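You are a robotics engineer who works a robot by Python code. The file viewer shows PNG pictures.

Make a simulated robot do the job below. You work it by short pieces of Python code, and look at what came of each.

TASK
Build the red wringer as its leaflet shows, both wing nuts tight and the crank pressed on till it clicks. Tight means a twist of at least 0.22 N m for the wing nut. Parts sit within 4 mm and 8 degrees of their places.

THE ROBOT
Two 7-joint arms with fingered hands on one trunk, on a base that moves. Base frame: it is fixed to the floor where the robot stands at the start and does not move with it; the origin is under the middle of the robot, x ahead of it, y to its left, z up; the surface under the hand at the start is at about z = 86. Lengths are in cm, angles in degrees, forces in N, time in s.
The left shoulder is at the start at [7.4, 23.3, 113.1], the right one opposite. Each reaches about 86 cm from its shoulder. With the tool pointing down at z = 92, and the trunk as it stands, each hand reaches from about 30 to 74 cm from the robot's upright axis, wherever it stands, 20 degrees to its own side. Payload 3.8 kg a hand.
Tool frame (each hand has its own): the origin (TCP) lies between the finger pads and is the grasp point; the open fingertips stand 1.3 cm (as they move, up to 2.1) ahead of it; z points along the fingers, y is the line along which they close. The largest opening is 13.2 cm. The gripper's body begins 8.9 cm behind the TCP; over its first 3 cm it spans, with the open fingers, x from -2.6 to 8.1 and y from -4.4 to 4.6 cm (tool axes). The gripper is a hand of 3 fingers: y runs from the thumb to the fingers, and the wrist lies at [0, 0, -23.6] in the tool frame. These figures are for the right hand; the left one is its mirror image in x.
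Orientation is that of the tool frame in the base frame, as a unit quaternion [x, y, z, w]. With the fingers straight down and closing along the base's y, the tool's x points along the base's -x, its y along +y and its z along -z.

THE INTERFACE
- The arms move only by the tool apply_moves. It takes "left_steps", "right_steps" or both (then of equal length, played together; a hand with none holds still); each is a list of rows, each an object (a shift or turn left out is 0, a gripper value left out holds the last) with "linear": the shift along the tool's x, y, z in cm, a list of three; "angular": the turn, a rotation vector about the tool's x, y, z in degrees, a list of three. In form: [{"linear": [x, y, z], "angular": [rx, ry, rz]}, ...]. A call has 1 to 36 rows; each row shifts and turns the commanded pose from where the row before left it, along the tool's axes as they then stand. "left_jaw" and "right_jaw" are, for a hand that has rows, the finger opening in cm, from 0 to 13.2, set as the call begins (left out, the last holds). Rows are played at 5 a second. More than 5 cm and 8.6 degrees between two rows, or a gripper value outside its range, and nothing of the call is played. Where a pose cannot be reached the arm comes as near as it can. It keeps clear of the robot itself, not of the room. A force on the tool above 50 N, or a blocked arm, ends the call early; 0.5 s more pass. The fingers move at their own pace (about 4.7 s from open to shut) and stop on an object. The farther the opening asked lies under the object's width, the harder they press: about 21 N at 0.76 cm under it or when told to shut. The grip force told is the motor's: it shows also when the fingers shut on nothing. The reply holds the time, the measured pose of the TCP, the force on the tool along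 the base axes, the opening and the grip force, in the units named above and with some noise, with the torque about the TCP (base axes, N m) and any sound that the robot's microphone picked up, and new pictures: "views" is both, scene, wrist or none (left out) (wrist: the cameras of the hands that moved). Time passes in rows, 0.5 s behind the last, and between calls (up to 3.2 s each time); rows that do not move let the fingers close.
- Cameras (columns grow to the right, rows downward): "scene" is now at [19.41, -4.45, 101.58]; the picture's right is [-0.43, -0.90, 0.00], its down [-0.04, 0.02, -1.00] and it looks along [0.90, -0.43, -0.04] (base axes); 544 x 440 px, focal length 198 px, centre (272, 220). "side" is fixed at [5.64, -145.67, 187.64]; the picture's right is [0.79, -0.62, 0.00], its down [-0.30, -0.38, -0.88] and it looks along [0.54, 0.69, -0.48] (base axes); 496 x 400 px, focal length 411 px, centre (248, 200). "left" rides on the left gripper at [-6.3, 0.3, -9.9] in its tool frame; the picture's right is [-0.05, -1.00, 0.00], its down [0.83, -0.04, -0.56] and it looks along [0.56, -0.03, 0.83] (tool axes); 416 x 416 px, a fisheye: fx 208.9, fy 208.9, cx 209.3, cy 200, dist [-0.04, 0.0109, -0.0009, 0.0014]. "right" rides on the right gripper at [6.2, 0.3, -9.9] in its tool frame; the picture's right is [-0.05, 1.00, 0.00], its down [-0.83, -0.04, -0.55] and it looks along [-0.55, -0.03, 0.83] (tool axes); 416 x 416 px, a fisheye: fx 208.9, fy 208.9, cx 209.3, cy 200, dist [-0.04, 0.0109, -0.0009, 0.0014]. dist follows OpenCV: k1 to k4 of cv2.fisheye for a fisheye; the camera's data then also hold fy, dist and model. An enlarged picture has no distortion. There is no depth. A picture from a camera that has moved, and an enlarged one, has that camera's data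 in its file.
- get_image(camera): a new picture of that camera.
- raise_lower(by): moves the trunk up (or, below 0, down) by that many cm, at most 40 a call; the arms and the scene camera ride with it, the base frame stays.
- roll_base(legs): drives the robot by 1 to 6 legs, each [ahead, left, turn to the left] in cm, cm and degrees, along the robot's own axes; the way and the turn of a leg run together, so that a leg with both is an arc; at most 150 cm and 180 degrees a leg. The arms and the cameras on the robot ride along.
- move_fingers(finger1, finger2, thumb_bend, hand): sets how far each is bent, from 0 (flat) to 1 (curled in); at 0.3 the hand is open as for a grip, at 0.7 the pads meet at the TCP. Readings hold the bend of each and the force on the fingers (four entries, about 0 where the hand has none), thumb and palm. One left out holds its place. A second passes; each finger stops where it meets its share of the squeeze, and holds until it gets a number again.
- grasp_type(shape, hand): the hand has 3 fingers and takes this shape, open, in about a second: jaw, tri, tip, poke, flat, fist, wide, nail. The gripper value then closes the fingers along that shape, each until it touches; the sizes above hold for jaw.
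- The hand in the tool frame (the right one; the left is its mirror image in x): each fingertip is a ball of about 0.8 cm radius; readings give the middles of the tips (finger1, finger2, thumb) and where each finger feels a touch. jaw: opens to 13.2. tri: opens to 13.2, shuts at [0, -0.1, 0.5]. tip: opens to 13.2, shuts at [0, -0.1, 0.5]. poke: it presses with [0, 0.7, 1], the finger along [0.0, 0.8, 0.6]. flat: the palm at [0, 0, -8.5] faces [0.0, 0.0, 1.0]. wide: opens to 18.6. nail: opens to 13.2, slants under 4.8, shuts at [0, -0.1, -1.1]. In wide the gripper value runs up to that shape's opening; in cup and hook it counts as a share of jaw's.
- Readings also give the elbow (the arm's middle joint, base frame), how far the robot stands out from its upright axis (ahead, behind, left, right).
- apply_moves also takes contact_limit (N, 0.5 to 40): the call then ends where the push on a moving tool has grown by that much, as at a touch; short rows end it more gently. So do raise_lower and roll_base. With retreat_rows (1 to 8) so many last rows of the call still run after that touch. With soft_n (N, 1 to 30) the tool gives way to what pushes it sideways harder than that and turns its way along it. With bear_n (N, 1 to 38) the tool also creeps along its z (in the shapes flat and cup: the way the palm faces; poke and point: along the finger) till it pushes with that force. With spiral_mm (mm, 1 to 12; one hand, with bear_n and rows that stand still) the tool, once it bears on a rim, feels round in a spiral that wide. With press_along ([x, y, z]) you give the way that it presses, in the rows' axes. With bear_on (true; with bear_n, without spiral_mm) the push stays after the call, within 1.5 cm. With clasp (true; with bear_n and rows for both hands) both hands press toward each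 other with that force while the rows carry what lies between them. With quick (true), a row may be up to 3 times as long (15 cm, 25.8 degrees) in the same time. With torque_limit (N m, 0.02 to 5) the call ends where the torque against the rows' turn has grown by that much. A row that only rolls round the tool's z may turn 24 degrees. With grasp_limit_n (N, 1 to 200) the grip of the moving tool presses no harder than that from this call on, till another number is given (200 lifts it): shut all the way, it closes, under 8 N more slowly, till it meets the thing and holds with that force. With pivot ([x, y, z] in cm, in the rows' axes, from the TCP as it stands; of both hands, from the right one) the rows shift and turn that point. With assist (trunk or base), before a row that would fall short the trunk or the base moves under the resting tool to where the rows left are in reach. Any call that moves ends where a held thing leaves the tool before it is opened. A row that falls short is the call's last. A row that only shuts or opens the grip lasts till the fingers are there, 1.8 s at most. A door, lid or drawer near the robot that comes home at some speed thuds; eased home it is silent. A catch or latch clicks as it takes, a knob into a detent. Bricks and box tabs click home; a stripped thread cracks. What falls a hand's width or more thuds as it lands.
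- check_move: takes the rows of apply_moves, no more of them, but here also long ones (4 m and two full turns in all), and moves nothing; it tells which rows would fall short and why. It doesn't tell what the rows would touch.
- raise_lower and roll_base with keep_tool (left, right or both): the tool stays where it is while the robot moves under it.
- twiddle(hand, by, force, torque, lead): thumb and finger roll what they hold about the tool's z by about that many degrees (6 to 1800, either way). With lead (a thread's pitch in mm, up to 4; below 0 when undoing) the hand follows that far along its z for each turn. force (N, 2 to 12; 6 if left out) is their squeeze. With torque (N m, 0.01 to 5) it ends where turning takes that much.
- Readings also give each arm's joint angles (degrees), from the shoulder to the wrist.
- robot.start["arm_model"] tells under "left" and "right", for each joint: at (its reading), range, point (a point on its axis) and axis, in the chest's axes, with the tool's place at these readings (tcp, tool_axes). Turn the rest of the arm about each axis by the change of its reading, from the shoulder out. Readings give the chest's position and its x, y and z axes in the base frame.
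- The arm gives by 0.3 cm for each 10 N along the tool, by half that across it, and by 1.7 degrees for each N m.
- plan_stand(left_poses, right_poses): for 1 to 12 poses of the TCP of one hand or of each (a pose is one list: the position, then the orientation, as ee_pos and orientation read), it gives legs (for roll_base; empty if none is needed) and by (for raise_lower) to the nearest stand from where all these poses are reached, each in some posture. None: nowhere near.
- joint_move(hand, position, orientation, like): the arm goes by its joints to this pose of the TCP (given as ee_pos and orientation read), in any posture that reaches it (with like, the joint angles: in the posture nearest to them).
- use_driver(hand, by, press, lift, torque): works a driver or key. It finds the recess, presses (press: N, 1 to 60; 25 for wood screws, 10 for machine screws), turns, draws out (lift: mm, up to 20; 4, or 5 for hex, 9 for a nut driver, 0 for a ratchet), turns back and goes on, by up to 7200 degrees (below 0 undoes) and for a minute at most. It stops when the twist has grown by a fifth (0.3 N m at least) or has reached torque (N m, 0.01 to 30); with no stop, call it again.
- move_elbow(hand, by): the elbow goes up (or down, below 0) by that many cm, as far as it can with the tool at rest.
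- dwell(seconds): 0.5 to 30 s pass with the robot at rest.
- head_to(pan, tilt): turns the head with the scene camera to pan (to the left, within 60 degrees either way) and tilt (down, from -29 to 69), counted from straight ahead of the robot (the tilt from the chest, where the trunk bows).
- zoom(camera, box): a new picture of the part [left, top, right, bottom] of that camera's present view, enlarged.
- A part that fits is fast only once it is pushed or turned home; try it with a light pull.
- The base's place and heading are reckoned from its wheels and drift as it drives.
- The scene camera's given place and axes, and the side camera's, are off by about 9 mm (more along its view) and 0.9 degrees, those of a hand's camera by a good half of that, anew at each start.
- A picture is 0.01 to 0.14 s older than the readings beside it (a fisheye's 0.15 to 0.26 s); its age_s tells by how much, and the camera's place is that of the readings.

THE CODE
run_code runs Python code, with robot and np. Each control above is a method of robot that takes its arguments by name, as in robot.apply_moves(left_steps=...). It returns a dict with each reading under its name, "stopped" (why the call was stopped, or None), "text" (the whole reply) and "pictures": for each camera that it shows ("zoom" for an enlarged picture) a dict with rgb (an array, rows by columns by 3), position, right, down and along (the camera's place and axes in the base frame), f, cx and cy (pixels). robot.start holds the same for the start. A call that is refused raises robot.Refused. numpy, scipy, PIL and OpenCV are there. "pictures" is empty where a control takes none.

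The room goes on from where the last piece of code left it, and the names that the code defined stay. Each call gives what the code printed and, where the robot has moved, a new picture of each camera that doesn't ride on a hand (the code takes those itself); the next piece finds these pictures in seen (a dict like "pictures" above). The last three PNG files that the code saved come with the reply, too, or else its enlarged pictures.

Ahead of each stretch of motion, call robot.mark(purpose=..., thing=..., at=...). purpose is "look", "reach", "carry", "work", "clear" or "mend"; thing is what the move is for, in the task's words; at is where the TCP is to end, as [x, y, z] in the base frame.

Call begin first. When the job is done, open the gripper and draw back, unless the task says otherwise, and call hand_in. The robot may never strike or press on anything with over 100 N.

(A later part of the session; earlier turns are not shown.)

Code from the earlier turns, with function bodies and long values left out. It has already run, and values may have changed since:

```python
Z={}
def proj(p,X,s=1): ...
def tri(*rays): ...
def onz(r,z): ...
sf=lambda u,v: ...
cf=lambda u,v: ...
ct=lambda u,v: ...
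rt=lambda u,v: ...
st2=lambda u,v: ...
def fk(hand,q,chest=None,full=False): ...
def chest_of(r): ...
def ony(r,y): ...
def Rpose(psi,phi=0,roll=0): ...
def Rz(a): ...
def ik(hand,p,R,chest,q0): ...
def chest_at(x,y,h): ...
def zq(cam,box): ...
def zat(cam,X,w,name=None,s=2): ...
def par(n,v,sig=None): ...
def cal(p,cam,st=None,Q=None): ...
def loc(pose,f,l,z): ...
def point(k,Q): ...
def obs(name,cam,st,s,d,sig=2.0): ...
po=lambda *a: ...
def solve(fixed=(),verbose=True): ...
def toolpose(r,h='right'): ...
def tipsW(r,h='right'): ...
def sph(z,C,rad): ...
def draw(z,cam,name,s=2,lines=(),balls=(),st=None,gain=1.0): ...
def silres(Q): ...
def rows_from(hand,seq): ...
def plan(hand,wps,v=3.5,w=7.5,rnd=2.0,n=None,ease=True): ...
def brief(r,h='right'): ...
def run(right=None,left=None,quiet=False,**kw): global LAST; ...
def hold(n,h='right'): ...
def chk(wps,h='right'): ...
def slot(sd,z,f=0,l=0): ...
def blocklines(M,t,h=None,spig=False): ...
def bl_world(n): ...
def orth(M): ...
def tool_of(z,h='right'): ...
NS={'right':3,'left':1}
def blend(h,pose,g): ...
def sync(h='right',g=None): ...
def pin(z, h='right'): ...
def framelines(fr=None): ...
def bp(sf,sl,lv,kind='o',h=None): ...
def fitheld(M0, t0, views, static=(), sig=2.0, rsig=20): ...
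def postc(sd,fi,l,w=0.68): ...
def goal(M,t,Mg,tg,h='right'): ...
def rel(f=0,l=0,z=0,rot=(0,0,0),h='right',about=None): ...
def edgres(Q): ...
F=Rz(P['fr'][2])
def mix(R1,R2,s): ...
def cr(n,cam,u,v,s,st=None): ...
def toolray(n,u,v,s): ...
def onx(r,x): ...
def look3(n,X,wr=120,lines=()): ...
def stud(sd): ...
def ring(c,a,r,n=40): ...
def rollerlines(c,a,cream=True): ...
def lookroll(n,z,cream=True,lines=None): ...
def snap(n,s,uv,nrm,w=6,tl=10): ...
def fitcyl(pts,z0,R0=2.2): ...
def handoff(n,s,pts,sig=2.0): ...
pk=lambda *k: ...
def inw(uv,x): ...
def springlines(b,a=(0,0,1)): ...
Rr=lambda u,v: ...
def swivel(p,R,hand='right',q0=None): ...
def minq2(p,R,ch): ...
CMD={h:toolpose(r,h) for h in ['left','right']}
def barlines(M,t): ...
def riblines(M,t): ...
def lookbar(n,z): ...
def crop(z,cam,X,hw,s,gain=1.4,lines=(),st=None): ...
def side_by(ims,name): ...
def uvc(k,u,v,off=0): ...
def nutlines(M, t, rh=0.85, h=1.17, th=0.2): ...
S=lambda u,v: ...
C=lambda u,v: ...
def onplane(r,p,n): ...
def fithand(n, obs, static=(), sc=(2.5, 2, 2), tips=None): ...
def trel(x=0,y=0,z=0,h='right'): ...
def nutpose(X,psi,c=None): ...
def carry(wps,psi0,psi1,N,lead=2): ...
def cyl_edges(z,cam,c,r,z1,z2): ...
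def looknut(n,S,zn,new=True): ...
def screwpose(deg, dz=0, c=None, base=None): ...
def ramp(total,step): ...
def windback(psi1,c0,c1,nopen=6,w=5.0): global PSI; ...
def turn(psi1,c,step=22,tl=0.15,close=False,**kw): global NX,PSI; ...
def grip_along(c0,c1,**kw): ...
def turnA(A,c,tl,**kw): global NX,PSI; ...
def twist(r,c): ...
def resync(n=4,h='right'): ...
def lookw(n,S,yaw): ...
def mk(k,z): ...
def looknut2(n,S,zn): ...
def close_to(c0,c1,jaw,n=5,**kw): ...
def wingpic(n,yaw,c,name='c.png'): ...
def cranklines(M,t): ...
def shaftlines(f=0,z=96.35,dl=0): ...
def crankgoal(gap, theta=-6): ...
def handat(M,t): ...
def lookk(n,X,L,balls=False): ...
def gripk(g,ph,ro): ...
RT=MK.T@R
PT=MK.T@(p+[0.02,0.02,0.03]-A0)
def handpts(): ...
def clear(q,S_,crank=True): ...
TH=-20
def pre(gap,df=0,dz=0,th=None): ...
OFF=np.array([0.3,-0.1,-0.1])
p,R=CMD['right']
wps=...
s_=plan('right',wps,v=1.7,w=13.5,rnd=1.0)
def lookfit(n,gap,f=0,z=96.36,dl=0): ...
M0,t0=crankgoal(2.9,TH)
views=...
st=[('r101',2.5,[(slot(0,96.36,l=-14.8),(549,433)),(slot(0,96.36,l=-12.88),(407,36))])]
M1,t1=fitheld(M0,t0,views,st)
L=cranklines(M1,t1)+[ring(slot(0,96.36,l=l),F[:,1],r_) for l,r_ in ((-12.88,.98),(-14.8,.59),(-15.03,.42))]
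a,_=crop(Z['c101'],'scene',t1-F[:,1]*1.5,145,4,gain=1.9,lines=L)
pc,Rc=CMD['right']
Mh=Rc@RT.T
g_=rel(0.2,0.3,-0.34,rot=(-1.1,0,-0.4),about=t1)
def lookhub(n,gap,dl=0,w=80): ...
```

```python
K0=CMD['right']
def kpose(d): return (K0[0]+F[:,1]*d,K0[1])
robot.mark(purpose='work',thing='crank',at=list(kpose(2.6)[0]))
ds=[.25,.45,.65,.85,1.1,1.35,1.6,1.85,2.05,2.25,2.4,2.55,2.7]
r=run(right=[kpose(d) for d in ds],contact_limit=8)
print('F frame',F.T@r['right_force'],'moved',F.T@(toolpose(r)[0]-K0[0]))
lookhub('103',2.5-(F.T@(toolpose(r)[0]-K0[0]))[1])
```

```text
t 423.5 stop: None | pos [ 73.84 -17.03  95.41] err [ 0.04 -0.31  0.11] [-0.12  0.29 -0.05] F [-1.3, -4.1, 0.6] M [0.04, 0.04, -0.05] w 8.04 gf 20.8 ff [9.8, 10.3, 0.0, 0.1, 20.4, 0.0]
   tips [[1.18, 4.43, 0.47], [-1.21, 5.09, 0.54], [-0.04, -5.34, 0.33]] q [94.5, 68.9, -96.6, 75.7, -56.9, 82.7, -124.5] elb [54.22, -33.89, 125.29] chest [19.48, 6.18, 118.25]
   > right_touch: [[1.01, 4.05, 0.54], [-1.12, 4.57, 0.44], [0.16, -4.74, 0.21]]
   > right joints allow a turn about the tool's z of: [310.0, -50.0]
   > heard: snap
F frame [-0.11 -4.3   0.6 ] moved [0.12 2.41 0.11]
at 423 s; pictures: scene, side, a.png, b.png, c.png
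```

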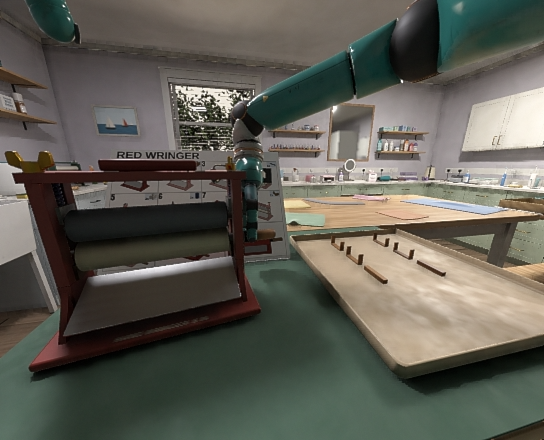

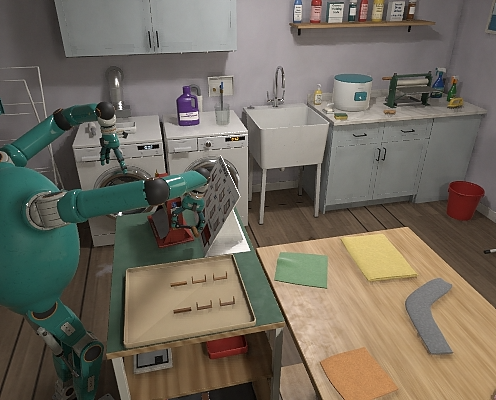

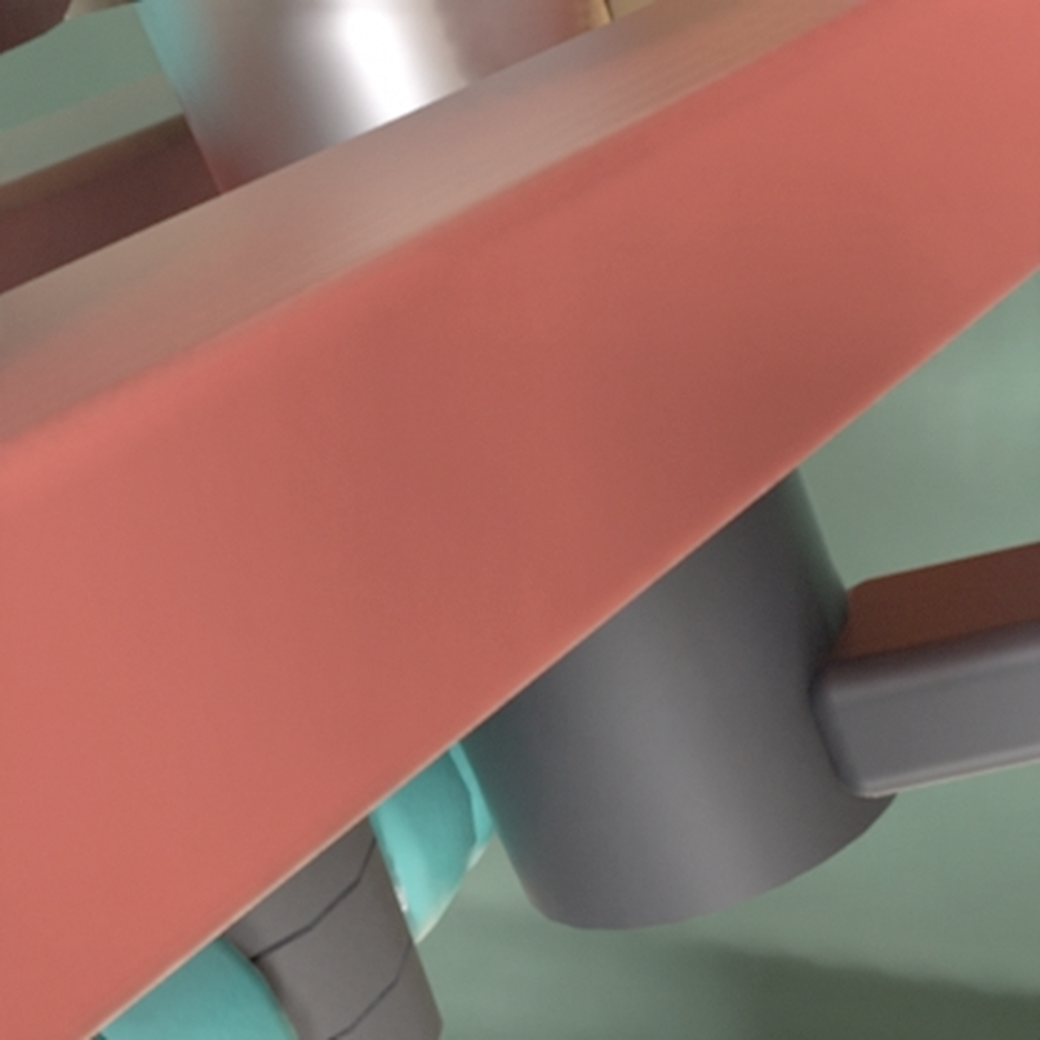

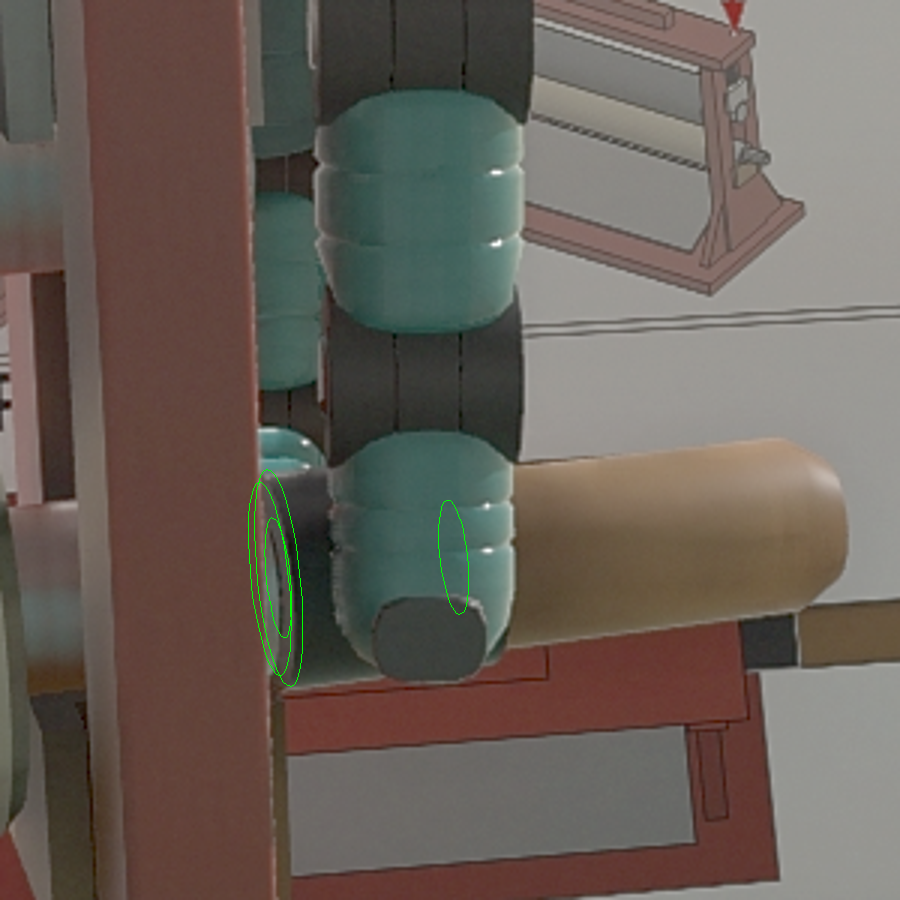

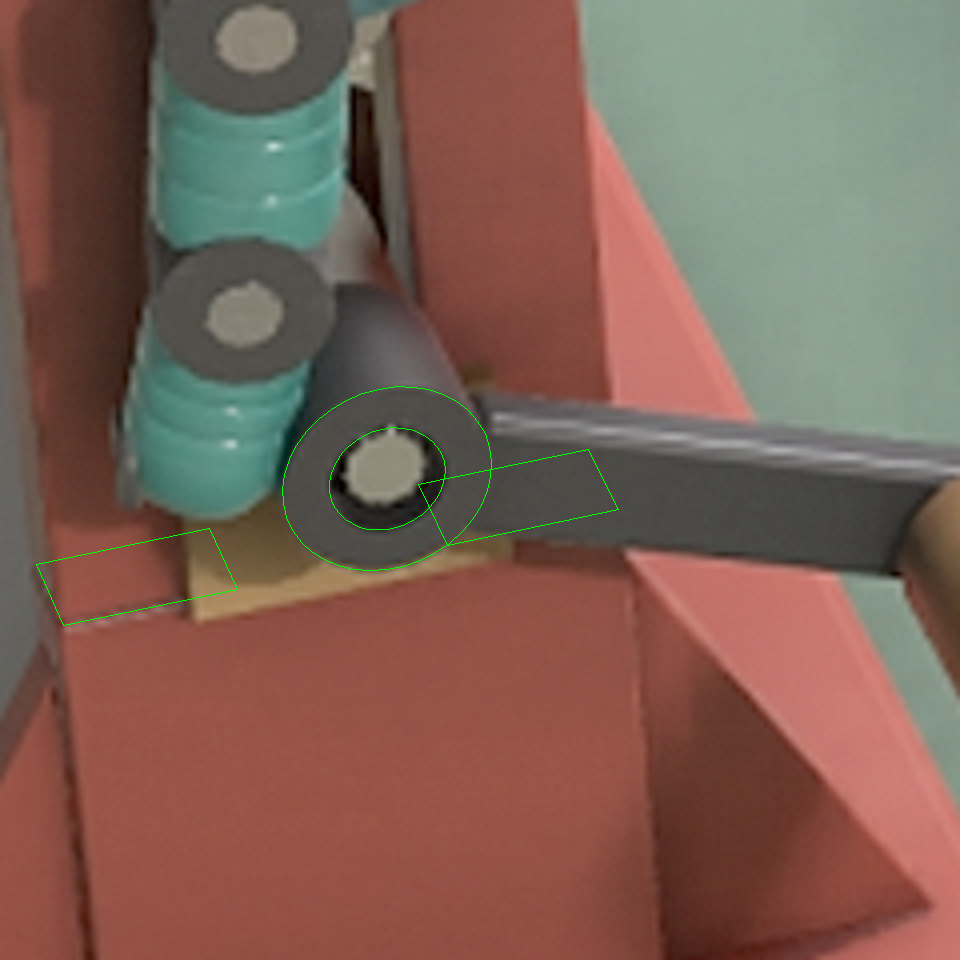

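```python
r=run(right=[kpose(d) for d in (2.8,2.9,3.0,3.08,3.08,3.08)],contact_limit=8)
print('F frame',F.T@r['right_force'],'moved',F.T@(toolpose(r)[0]-K0[0]))
def hubzoom(n):
    Z['c'+n]=zat('scene',slot(0,97.5,l=-15),91); Z['s'+n]=zat('side',slot(0,96,f=2,l=-15),50)
def hubcmp(ns):
    side_by([crop(Z['c'+n],'scene',slot(0,96.4,l=-12.2),60,5,gain=2.0)[0] for n in ns],'a.png')
    side_by([crop(Z['s'+n],'side',slot(0,96.4,l=-14.5),60,5,gain=1.6)[0] for n in ns],'b.png')
hubzoom('104'); hubcmp(['103','104'])
```

```text
t 424.8 stop: None | pos [ 73.86 -16.81  95.42] err [-0.05 -0.46  0.12] [-0.14  0.3  -0.21] F [-3.3, -5.5, 0.5] M [0.05, 0.05, 0.07] w 8.04 gf 21.0 ff [9.5, 10.3, 0.1, 0.0, 21.1, 0.0]
   tips [[1.18, 4.43, 0.47], [-1.21, 5.09, 0.54], [-0.04, -5.34, 0.33]] q [94.5, 68.6, -96.5, 75.4, -56.9, 82.9, -124.4] elb [54.42, -33.84, 125.1] chest [19.51, 6.15, 118.26]
   > left_mean force: [0.14, -0.08, -0.4]
   > right_mean force: [-2.79, -6.6, 1.43]
   > right_touch: [[1.01, 3.98, 0.55], [-1.21, 4.56, 0.48], [0.09, -4.7, 0.14]]
   > right joints allow a turn about the tool's z of: [310.0, -50.0]
F frame [-1.65 -6.2   0.5 ] moved [0.08 2.63 0.12]
at 425 s; pictures: scene, side, a.png, b.png
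```

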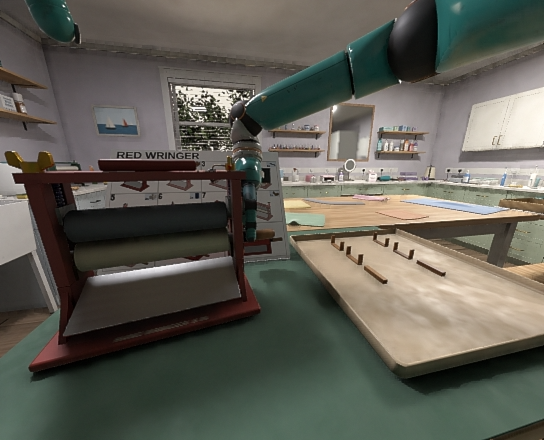

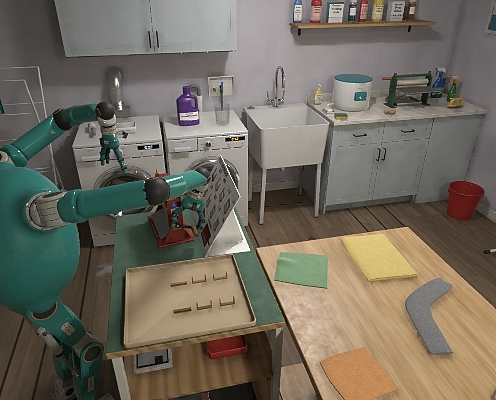

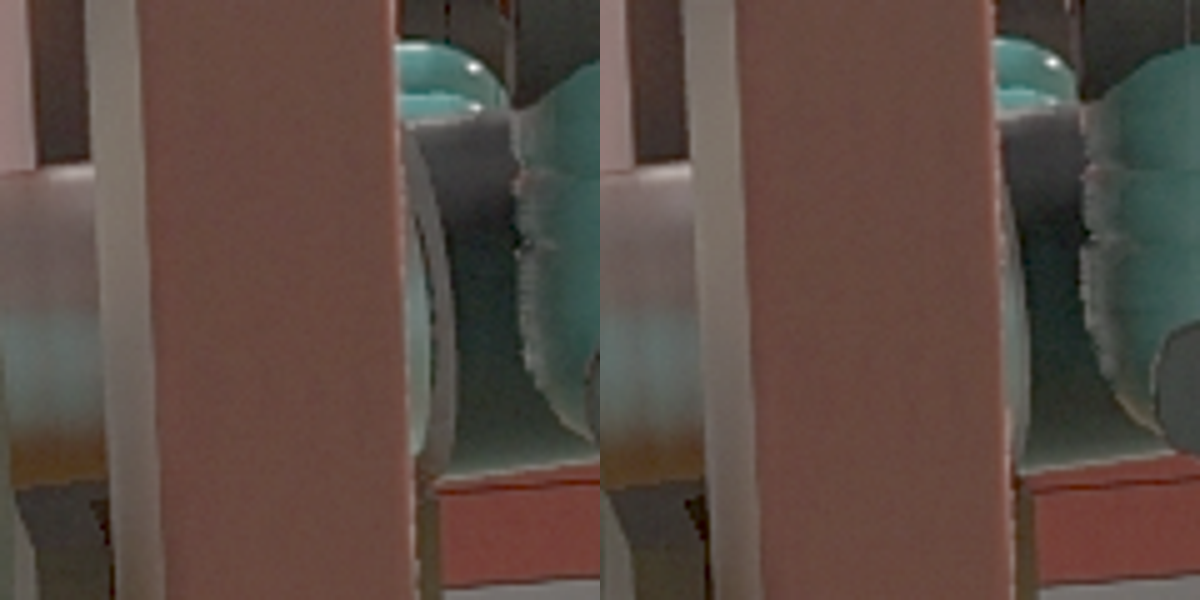

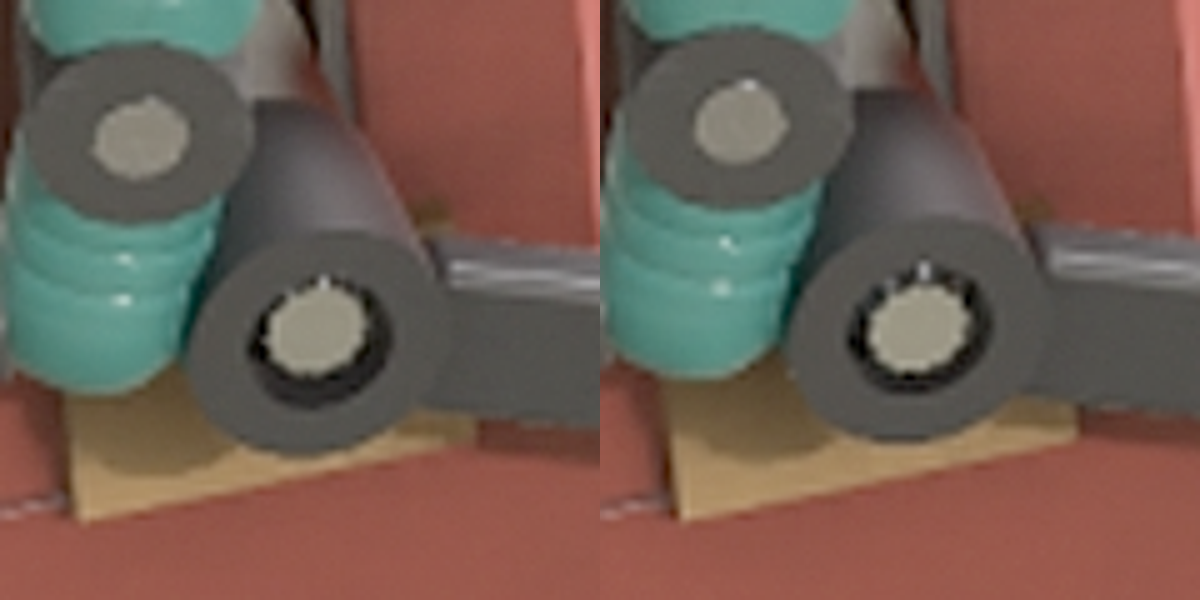

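```python
r=run(right=[kpose(d) for d in (3.2,3.32,3.44,3.54,3.54,3.54)],contact_limit=8)
print('F frame',F.T@r['right_force'],'moved',F.T@(toolpose(r)[0]-K0[0]))
hubzoom('105'); hubcmp(['104','105'])
```

```text
t 426.2 stop: None | pos [ 73.93 -16.69  95.36] err [-0.11 -0.78  0.06] [-0.34  0.42 -0.01] F [-3.9, -14.5, 1.8] M [0.09, 0.11, 0.06] w 8.04 gf 21.0 ff [9.9, 10.9, 0.1, 0.1, 21.5, 0.0]
   tips [[1.18, 4.43, 0.47], [-1.21, 5.09, 0.54], [-0.04, -5.34, 0.33]] q [94.5, 68.2, -96.5, 75.0, -57.0, 83.1, -124.1] elb [54.67, -33.72, 124.91] chest [19.47, 6.18, 118.27]
   > left_mean force: [-0.17, -0.23, -0.24]
   > right_mean force: [-3.96, -14.31, 2.59]
   > right_touch: [[1.0, 3.93, 0.52], [-1.15, 4.51, 0.43], [0.09, -4.65, 0.22]]
   > right joints allow a turn about the tool's z of: [310.0, -50.0]
F frame [  0.27 -15.01   1.8 ] moved [0.12 2.76 0.06]
at 426 s; pictures: scene, side, a.png, b.png
```

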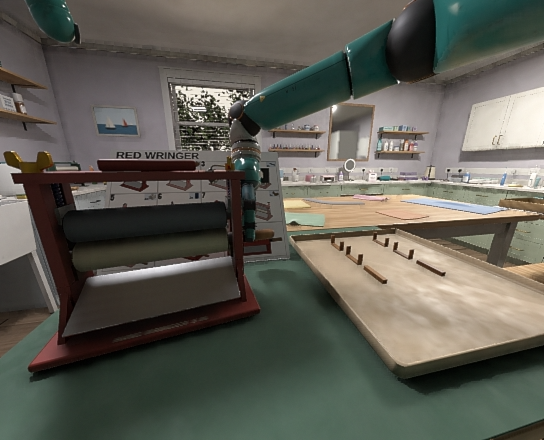

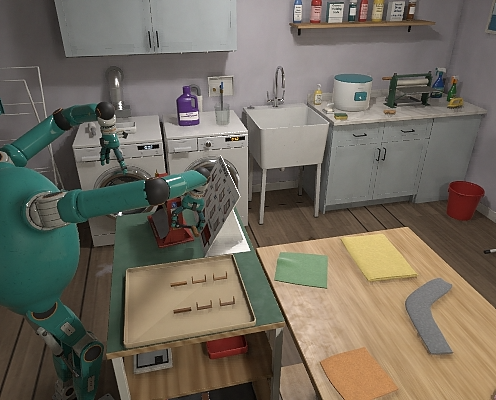

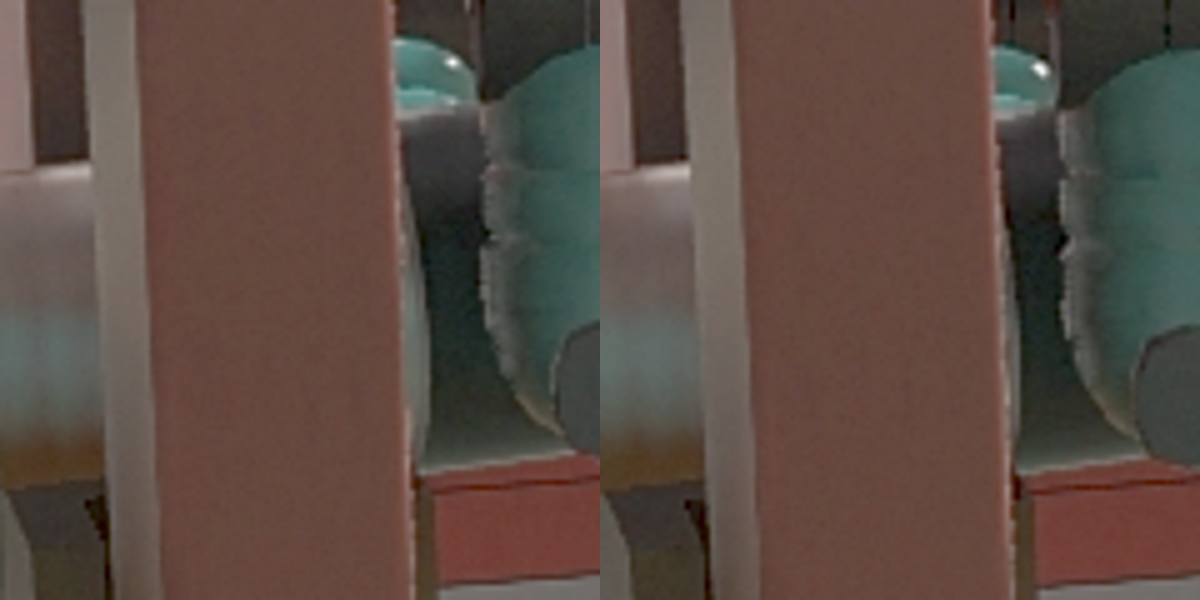

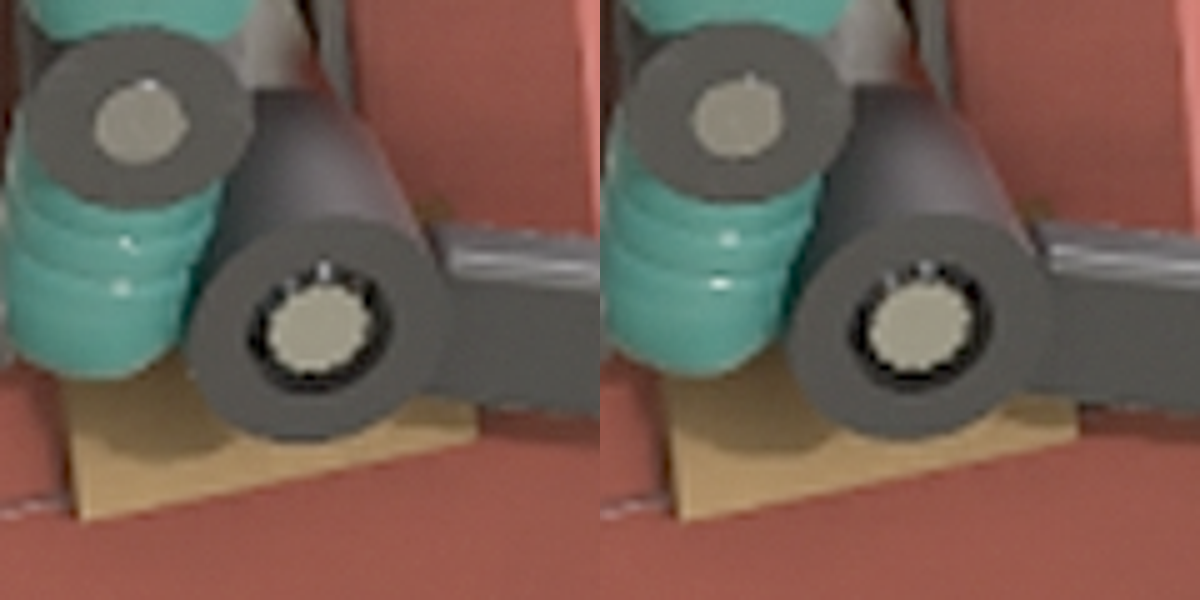

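```python
r=run(right=[kpose(d) for d in (3.25,2.95,2.7,2.55,2.45,2.45,2.45)])
print('F frame',F.T@r['right_force'],F.T@r['right_mean force'],'moved',F.T@(toolpose(r)[0]-K0[0]))
hubzoom('106'); hubcmp(['105','106'])
```

```text
t 427.7 stop: None | pos [ 73.82 -16.8   95.48] err [0.09 0.16 0.18] [ 0.25 -0.06  0.12] F [0.2, 2.9, -1.2] M [0.1, 0.01, 0.07] w 7.96 gf 20.9 ff [11.0, 10.7, 0.1, 0.0, 21.0, 0.0]
   tips [[1.18, 4.43, 0.47], [-1.21, 5.09, 0.54], [-0.04, -5.34, 0.33]] q [94.2, 69.1, -96.2, 75.7, -56.9, 82.6, -124.6] elb [54.49, -34.2, 125.07] chest [19.51, 6.33, 118.2]
   > left_mean force: [0.04, 0.18, -0.16]
   > right_mean force: [0.3, 1.48, -0.71]
   > right_touch: [[1.0, 3.89, 0.44], [-1.21, 4.52, 0.37], [0.06, -4.72, 0.18]]
   > right joints allow a turn about the tool's z of: [310.0, -50.0]
F frame [-0.61  2.84 -1.2 ] [-0.12  1.51 -0.71] moved [0.04 2.62 0.18]
at 428 s; pictures: scene, side, a.png, b.png
```

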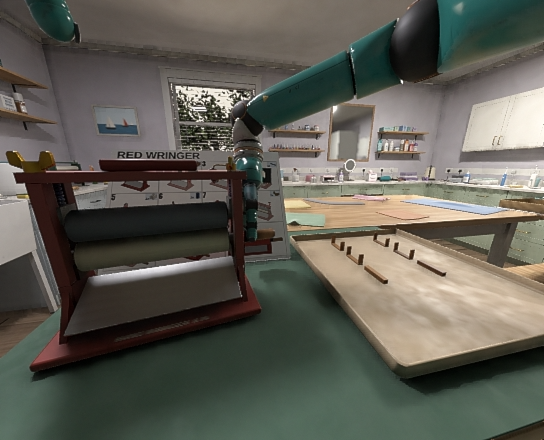

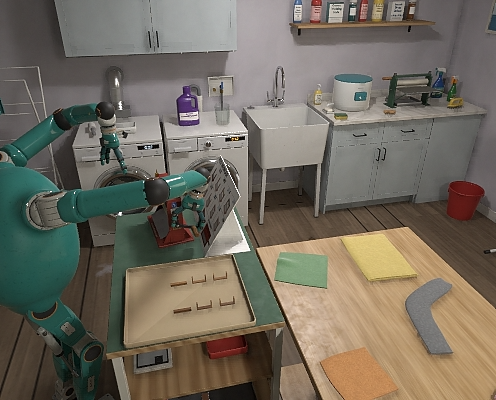

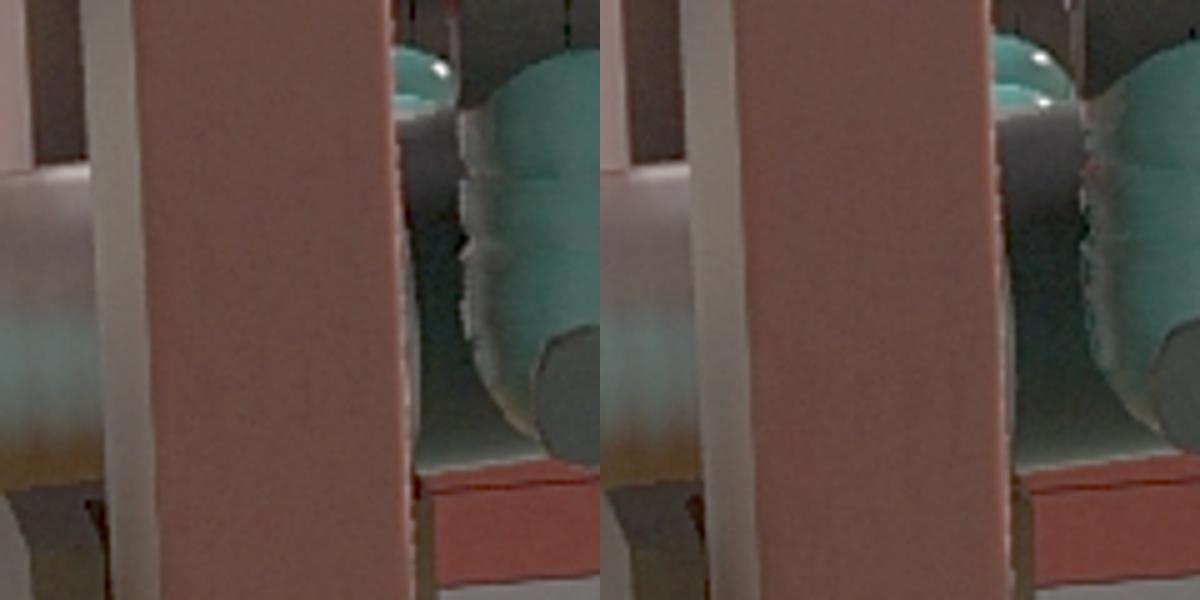

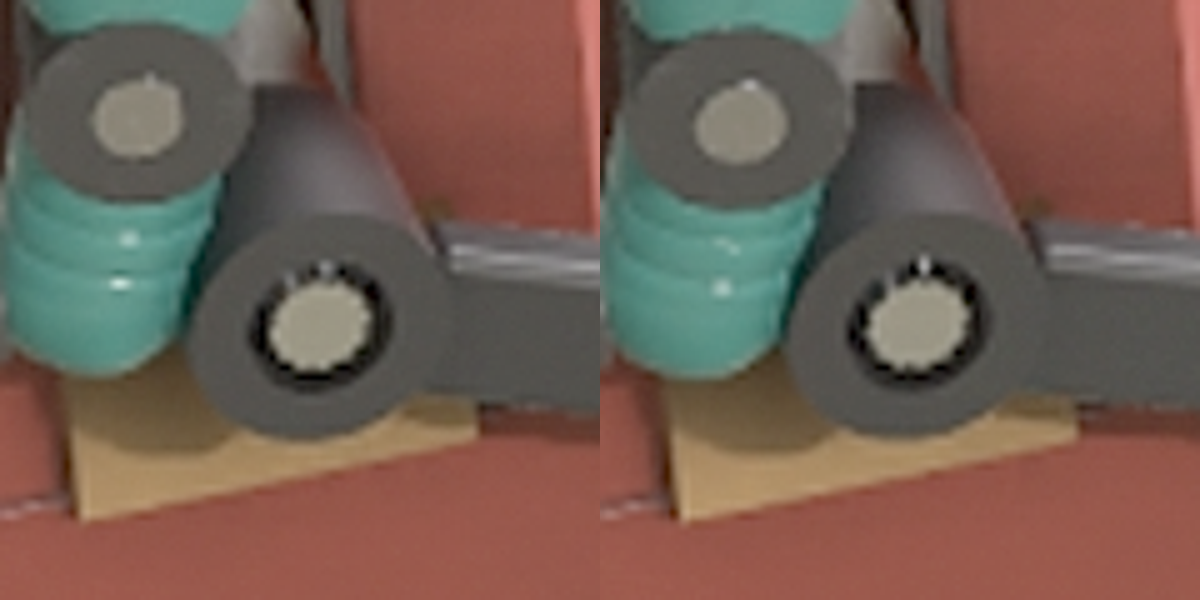

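```python
r=run(right=[kpose(d) for d in (2.35,2.25,2.25,2.25)],contact_limit=4.5)
print('F frame',F.T@r['right_force'],'moved',F.T@(toolpose(r)[0]-K0[0]))
hubzoom('107'); hubcmp(['106','107'])
```

```text
t 428.7 stop: None | pos [ 73.82 -16.86  95.45] err [0.14 0.29 0.15] [ 0.22 -0.05 -0.03] F [1.1, 4.3, -1.0] M [0.08, -0.01, 0.02] w 7.96 gf 21.0 ff [11.2, 10.8, 0.1, 0.0, 20.7, 0.0]
   tips [[1.18, 4.43, 0.47], [-1.21, 5.09, 0.54], [-0.04, -5.34, 0.33]] q [94.2, 69.4, -96.1, 76.0, -57.0, 82.5, -124.6] elb [54.22, -34.19, 125.07] chest [19.53, 6.34, 118.2]
   > left_mean force: [-0.14, -0.13, 0.08]
   > right_mean force: [0.89, 4.05, -1.4]
   > right_touch: [[0.97, 3.99, 0.51], [-1.25, 4.57, 0.4], [0.05, -4.7, 0.24]]
   > right joints allow a turn about the tool's z of: [310.0, -50.0]
F frame [-0.14  4.44 -1.  ] moved [0.06 2.57 0.15]
at 429 s; pictures: scene, side, a.png, b.png
```

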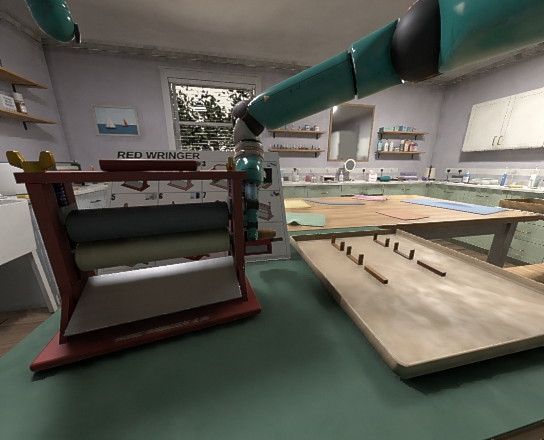

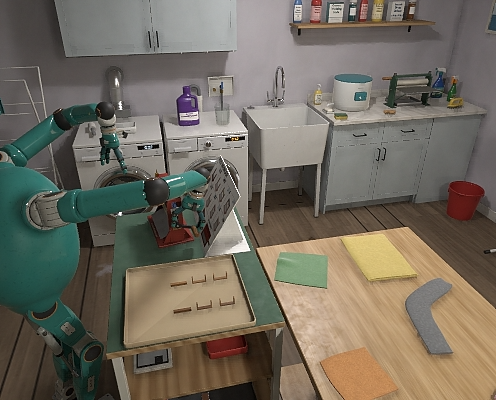

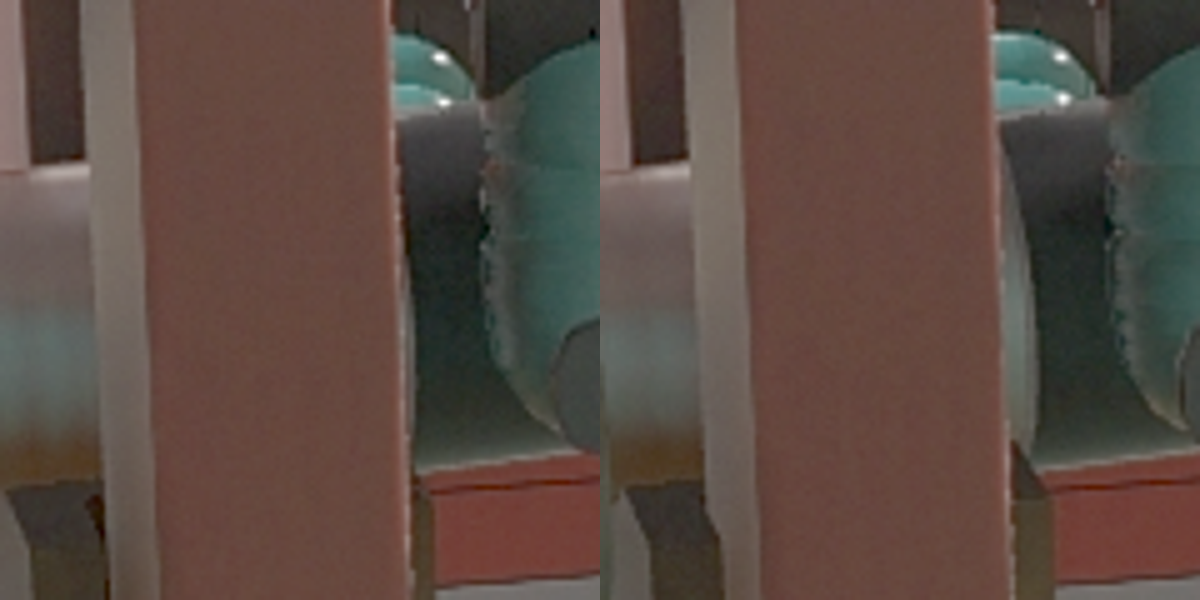

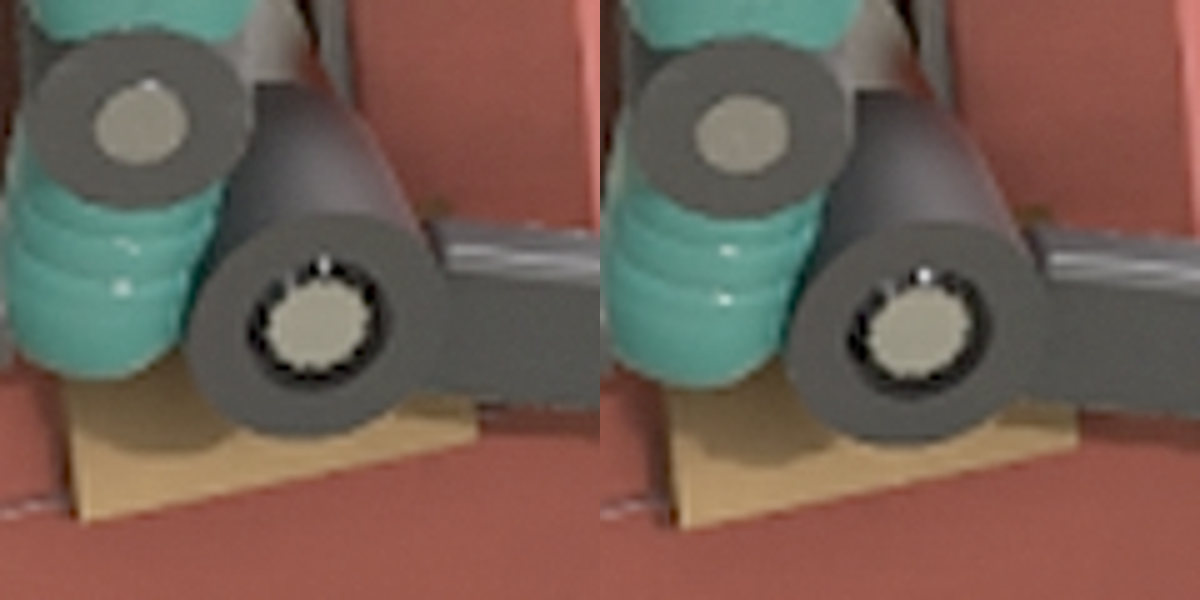

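```python
q0,S0=kpose(2.5)
up=lambda h,o: (q0-S0[:,2]*h-F[:,1]*o,S0)
for hh,oo in ((0,0),(1,.3),(2.8,1.2)): print(clear(up(hh,oo)[0]+[.1,.05,-.1],S0,crank=False))
robot.mark(purpose='clear',thing='crank',at=list(up(2.8,1.2)[0]))
r=run(right=[kpose(2.45),kpose(2.5),kpose(2.5),kpose(2.5),kpose(2.5)],right_jaw=10.0)
if not r['stopped'] and max(r['right_finger forces'])<1: r=run(right=[up(.4,.15),up(1.3,.5),up(2.3,.95),up(2.8,1.2)])
Z['s108']=zat('side',slot(0,95,f=2,l=-16),70); draw(Z['s108'],'side','a.png',2,gain=1.4,lines=cranklines(*crankgoal(0,-20)))
Z['c108']=zat('scene',slot(0,96,l=-16),120); draw(Z['c108'],'scene','b.png',2,gain=1.7)
```

```text
{'frame': (0.2, 'kn'), 'leaf': (3.1, 'kn2'), 'z': (92.3, 'tip')}
{'frame': (0.6, 'palm'), 'leaf': (3.3, 'kn2'), 'z': (93.3, 'tip')}
{'frame': (1.5, 'palm'), 'leaf': (3.5, 'kn2'), 'z': (95.0, 'tip')}
t 430.1 stop: None | pos [ 73.81 -16.88  95.53] err [0.06 0.03 0.23] [-0.11  0.03 -0.14] F [0.9, 0.3, -0.2] M [0.01, -0.02, -0.01] w 10.07 gf 0.0 ff [0.1, 0.0, 0.0, 0.0, 0.0, 0.0]
   tips [[1.19, 5.8, 0.52], [-1.26, 5.88, 0.53], [0.04, -5.88, 0.36]] q [94.3, 69.0, -96.2, 75.7, -57.1, 82.7, -124.4] elb [54.05, -34.04, 125.07] chest [19.51, 6.29, 118.2]
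   > left_mean force: [0.04, -0.09, -0.09]
   > right_mean force: [0.27, 0.11, -0.08]
   > right joints allow a turn about the tool's z of: [310.0, -50.0]
t 431.2 stop: None | pos [ 74.17 -18.49  98.06] err [0.01 0.04 0.11] [-0.09  0.02  0.02] F [-0.6, 0.1, -0.3] M [0.01, -0.04, 0.04] w 10.11 gf 0.1 ff [0.0, 0.0, 0.0, 0.0, 0.1, 0.1]
   tips [[1.19, 5.8, 0.52], [-1.26, 5.88, 0.53], [0.01, -6.06, 0.39]] q [97.2, 70.8, -97.4, 74.1, -55.7, 85.8, -126.6] elb [53.67, -34.26, 126.39] chest [19.52, 6.3, 118.19]
   > right joints allow a turn about the tool's z of: [310.0, -50.0]
at 431 s; pictures: scene, side, a.png, b.png
```

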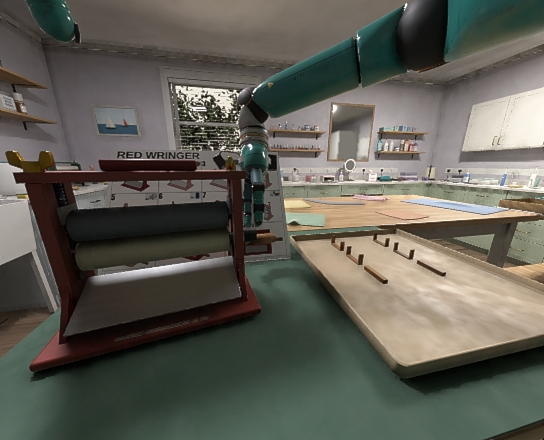

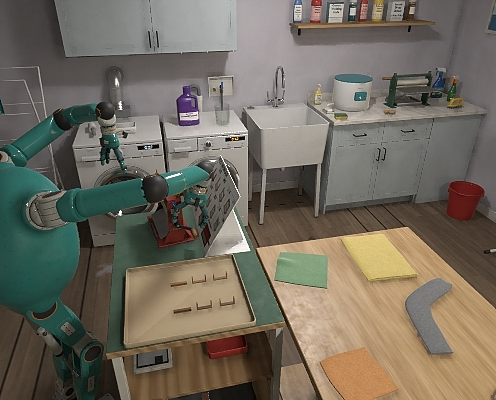

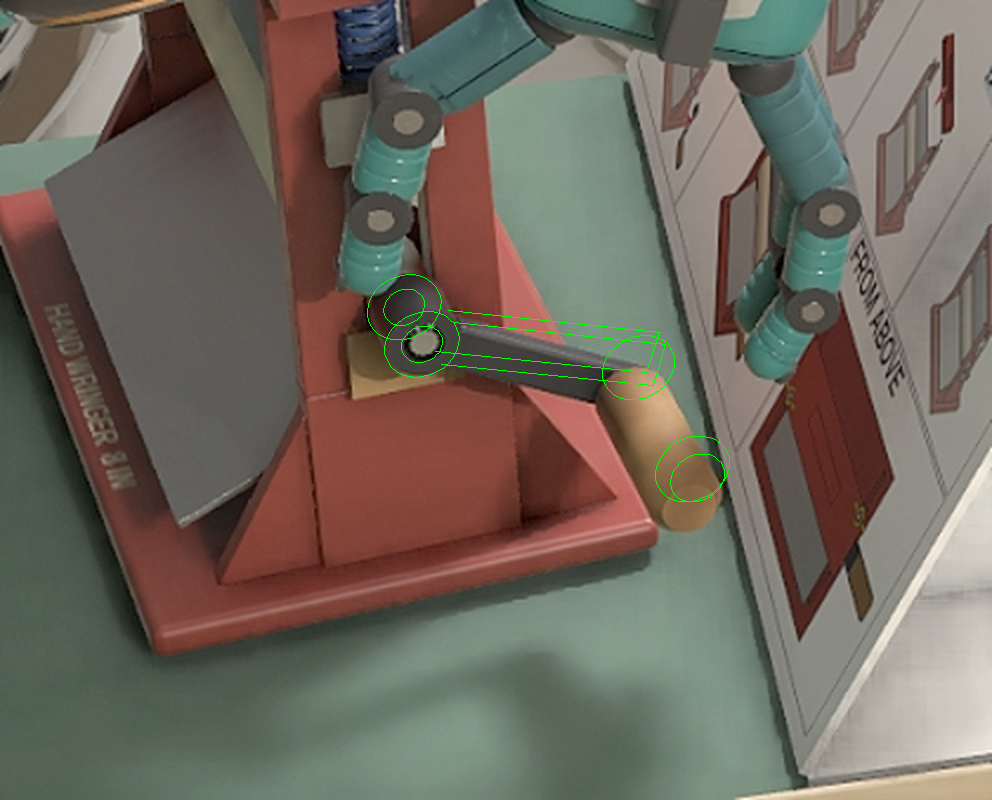

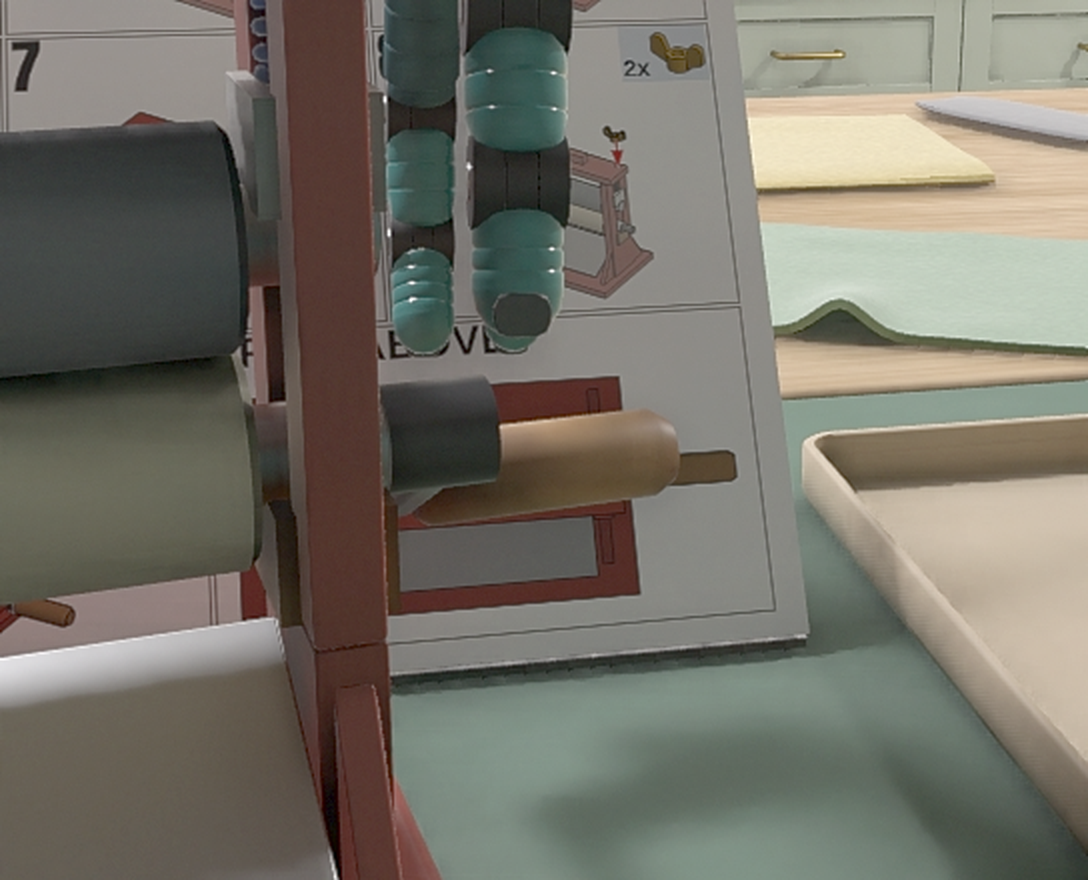

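```python
def theta_of(n,uv):
    X=onplane(cr(n,'side',*uv,2),slot(0,96.36,l=-12.85-8.55),F[:,1]); u=F.T@(X-slot(0,96.36)); return np.degrees(np.arctan2(u[2],u[0])),np.hypot(u[0],u[2])
print(theta_of('s108',(688,508)))
r=robot.dwell(seconds=1.5); LAST=r; print(r['time'])
Z['s109']=zat('side',slot(0,95,f=2,l=-16),70); draw(Z['s109'],'side','a.png',2,gain=1.4,lines=cranklines(*crankgoal(0,-29)))
```

```text
(np.float64(-28.578278767342354), np.float64(6.793081936776231))
432.8
at 433 s; pictures: scene, side, a.png
```

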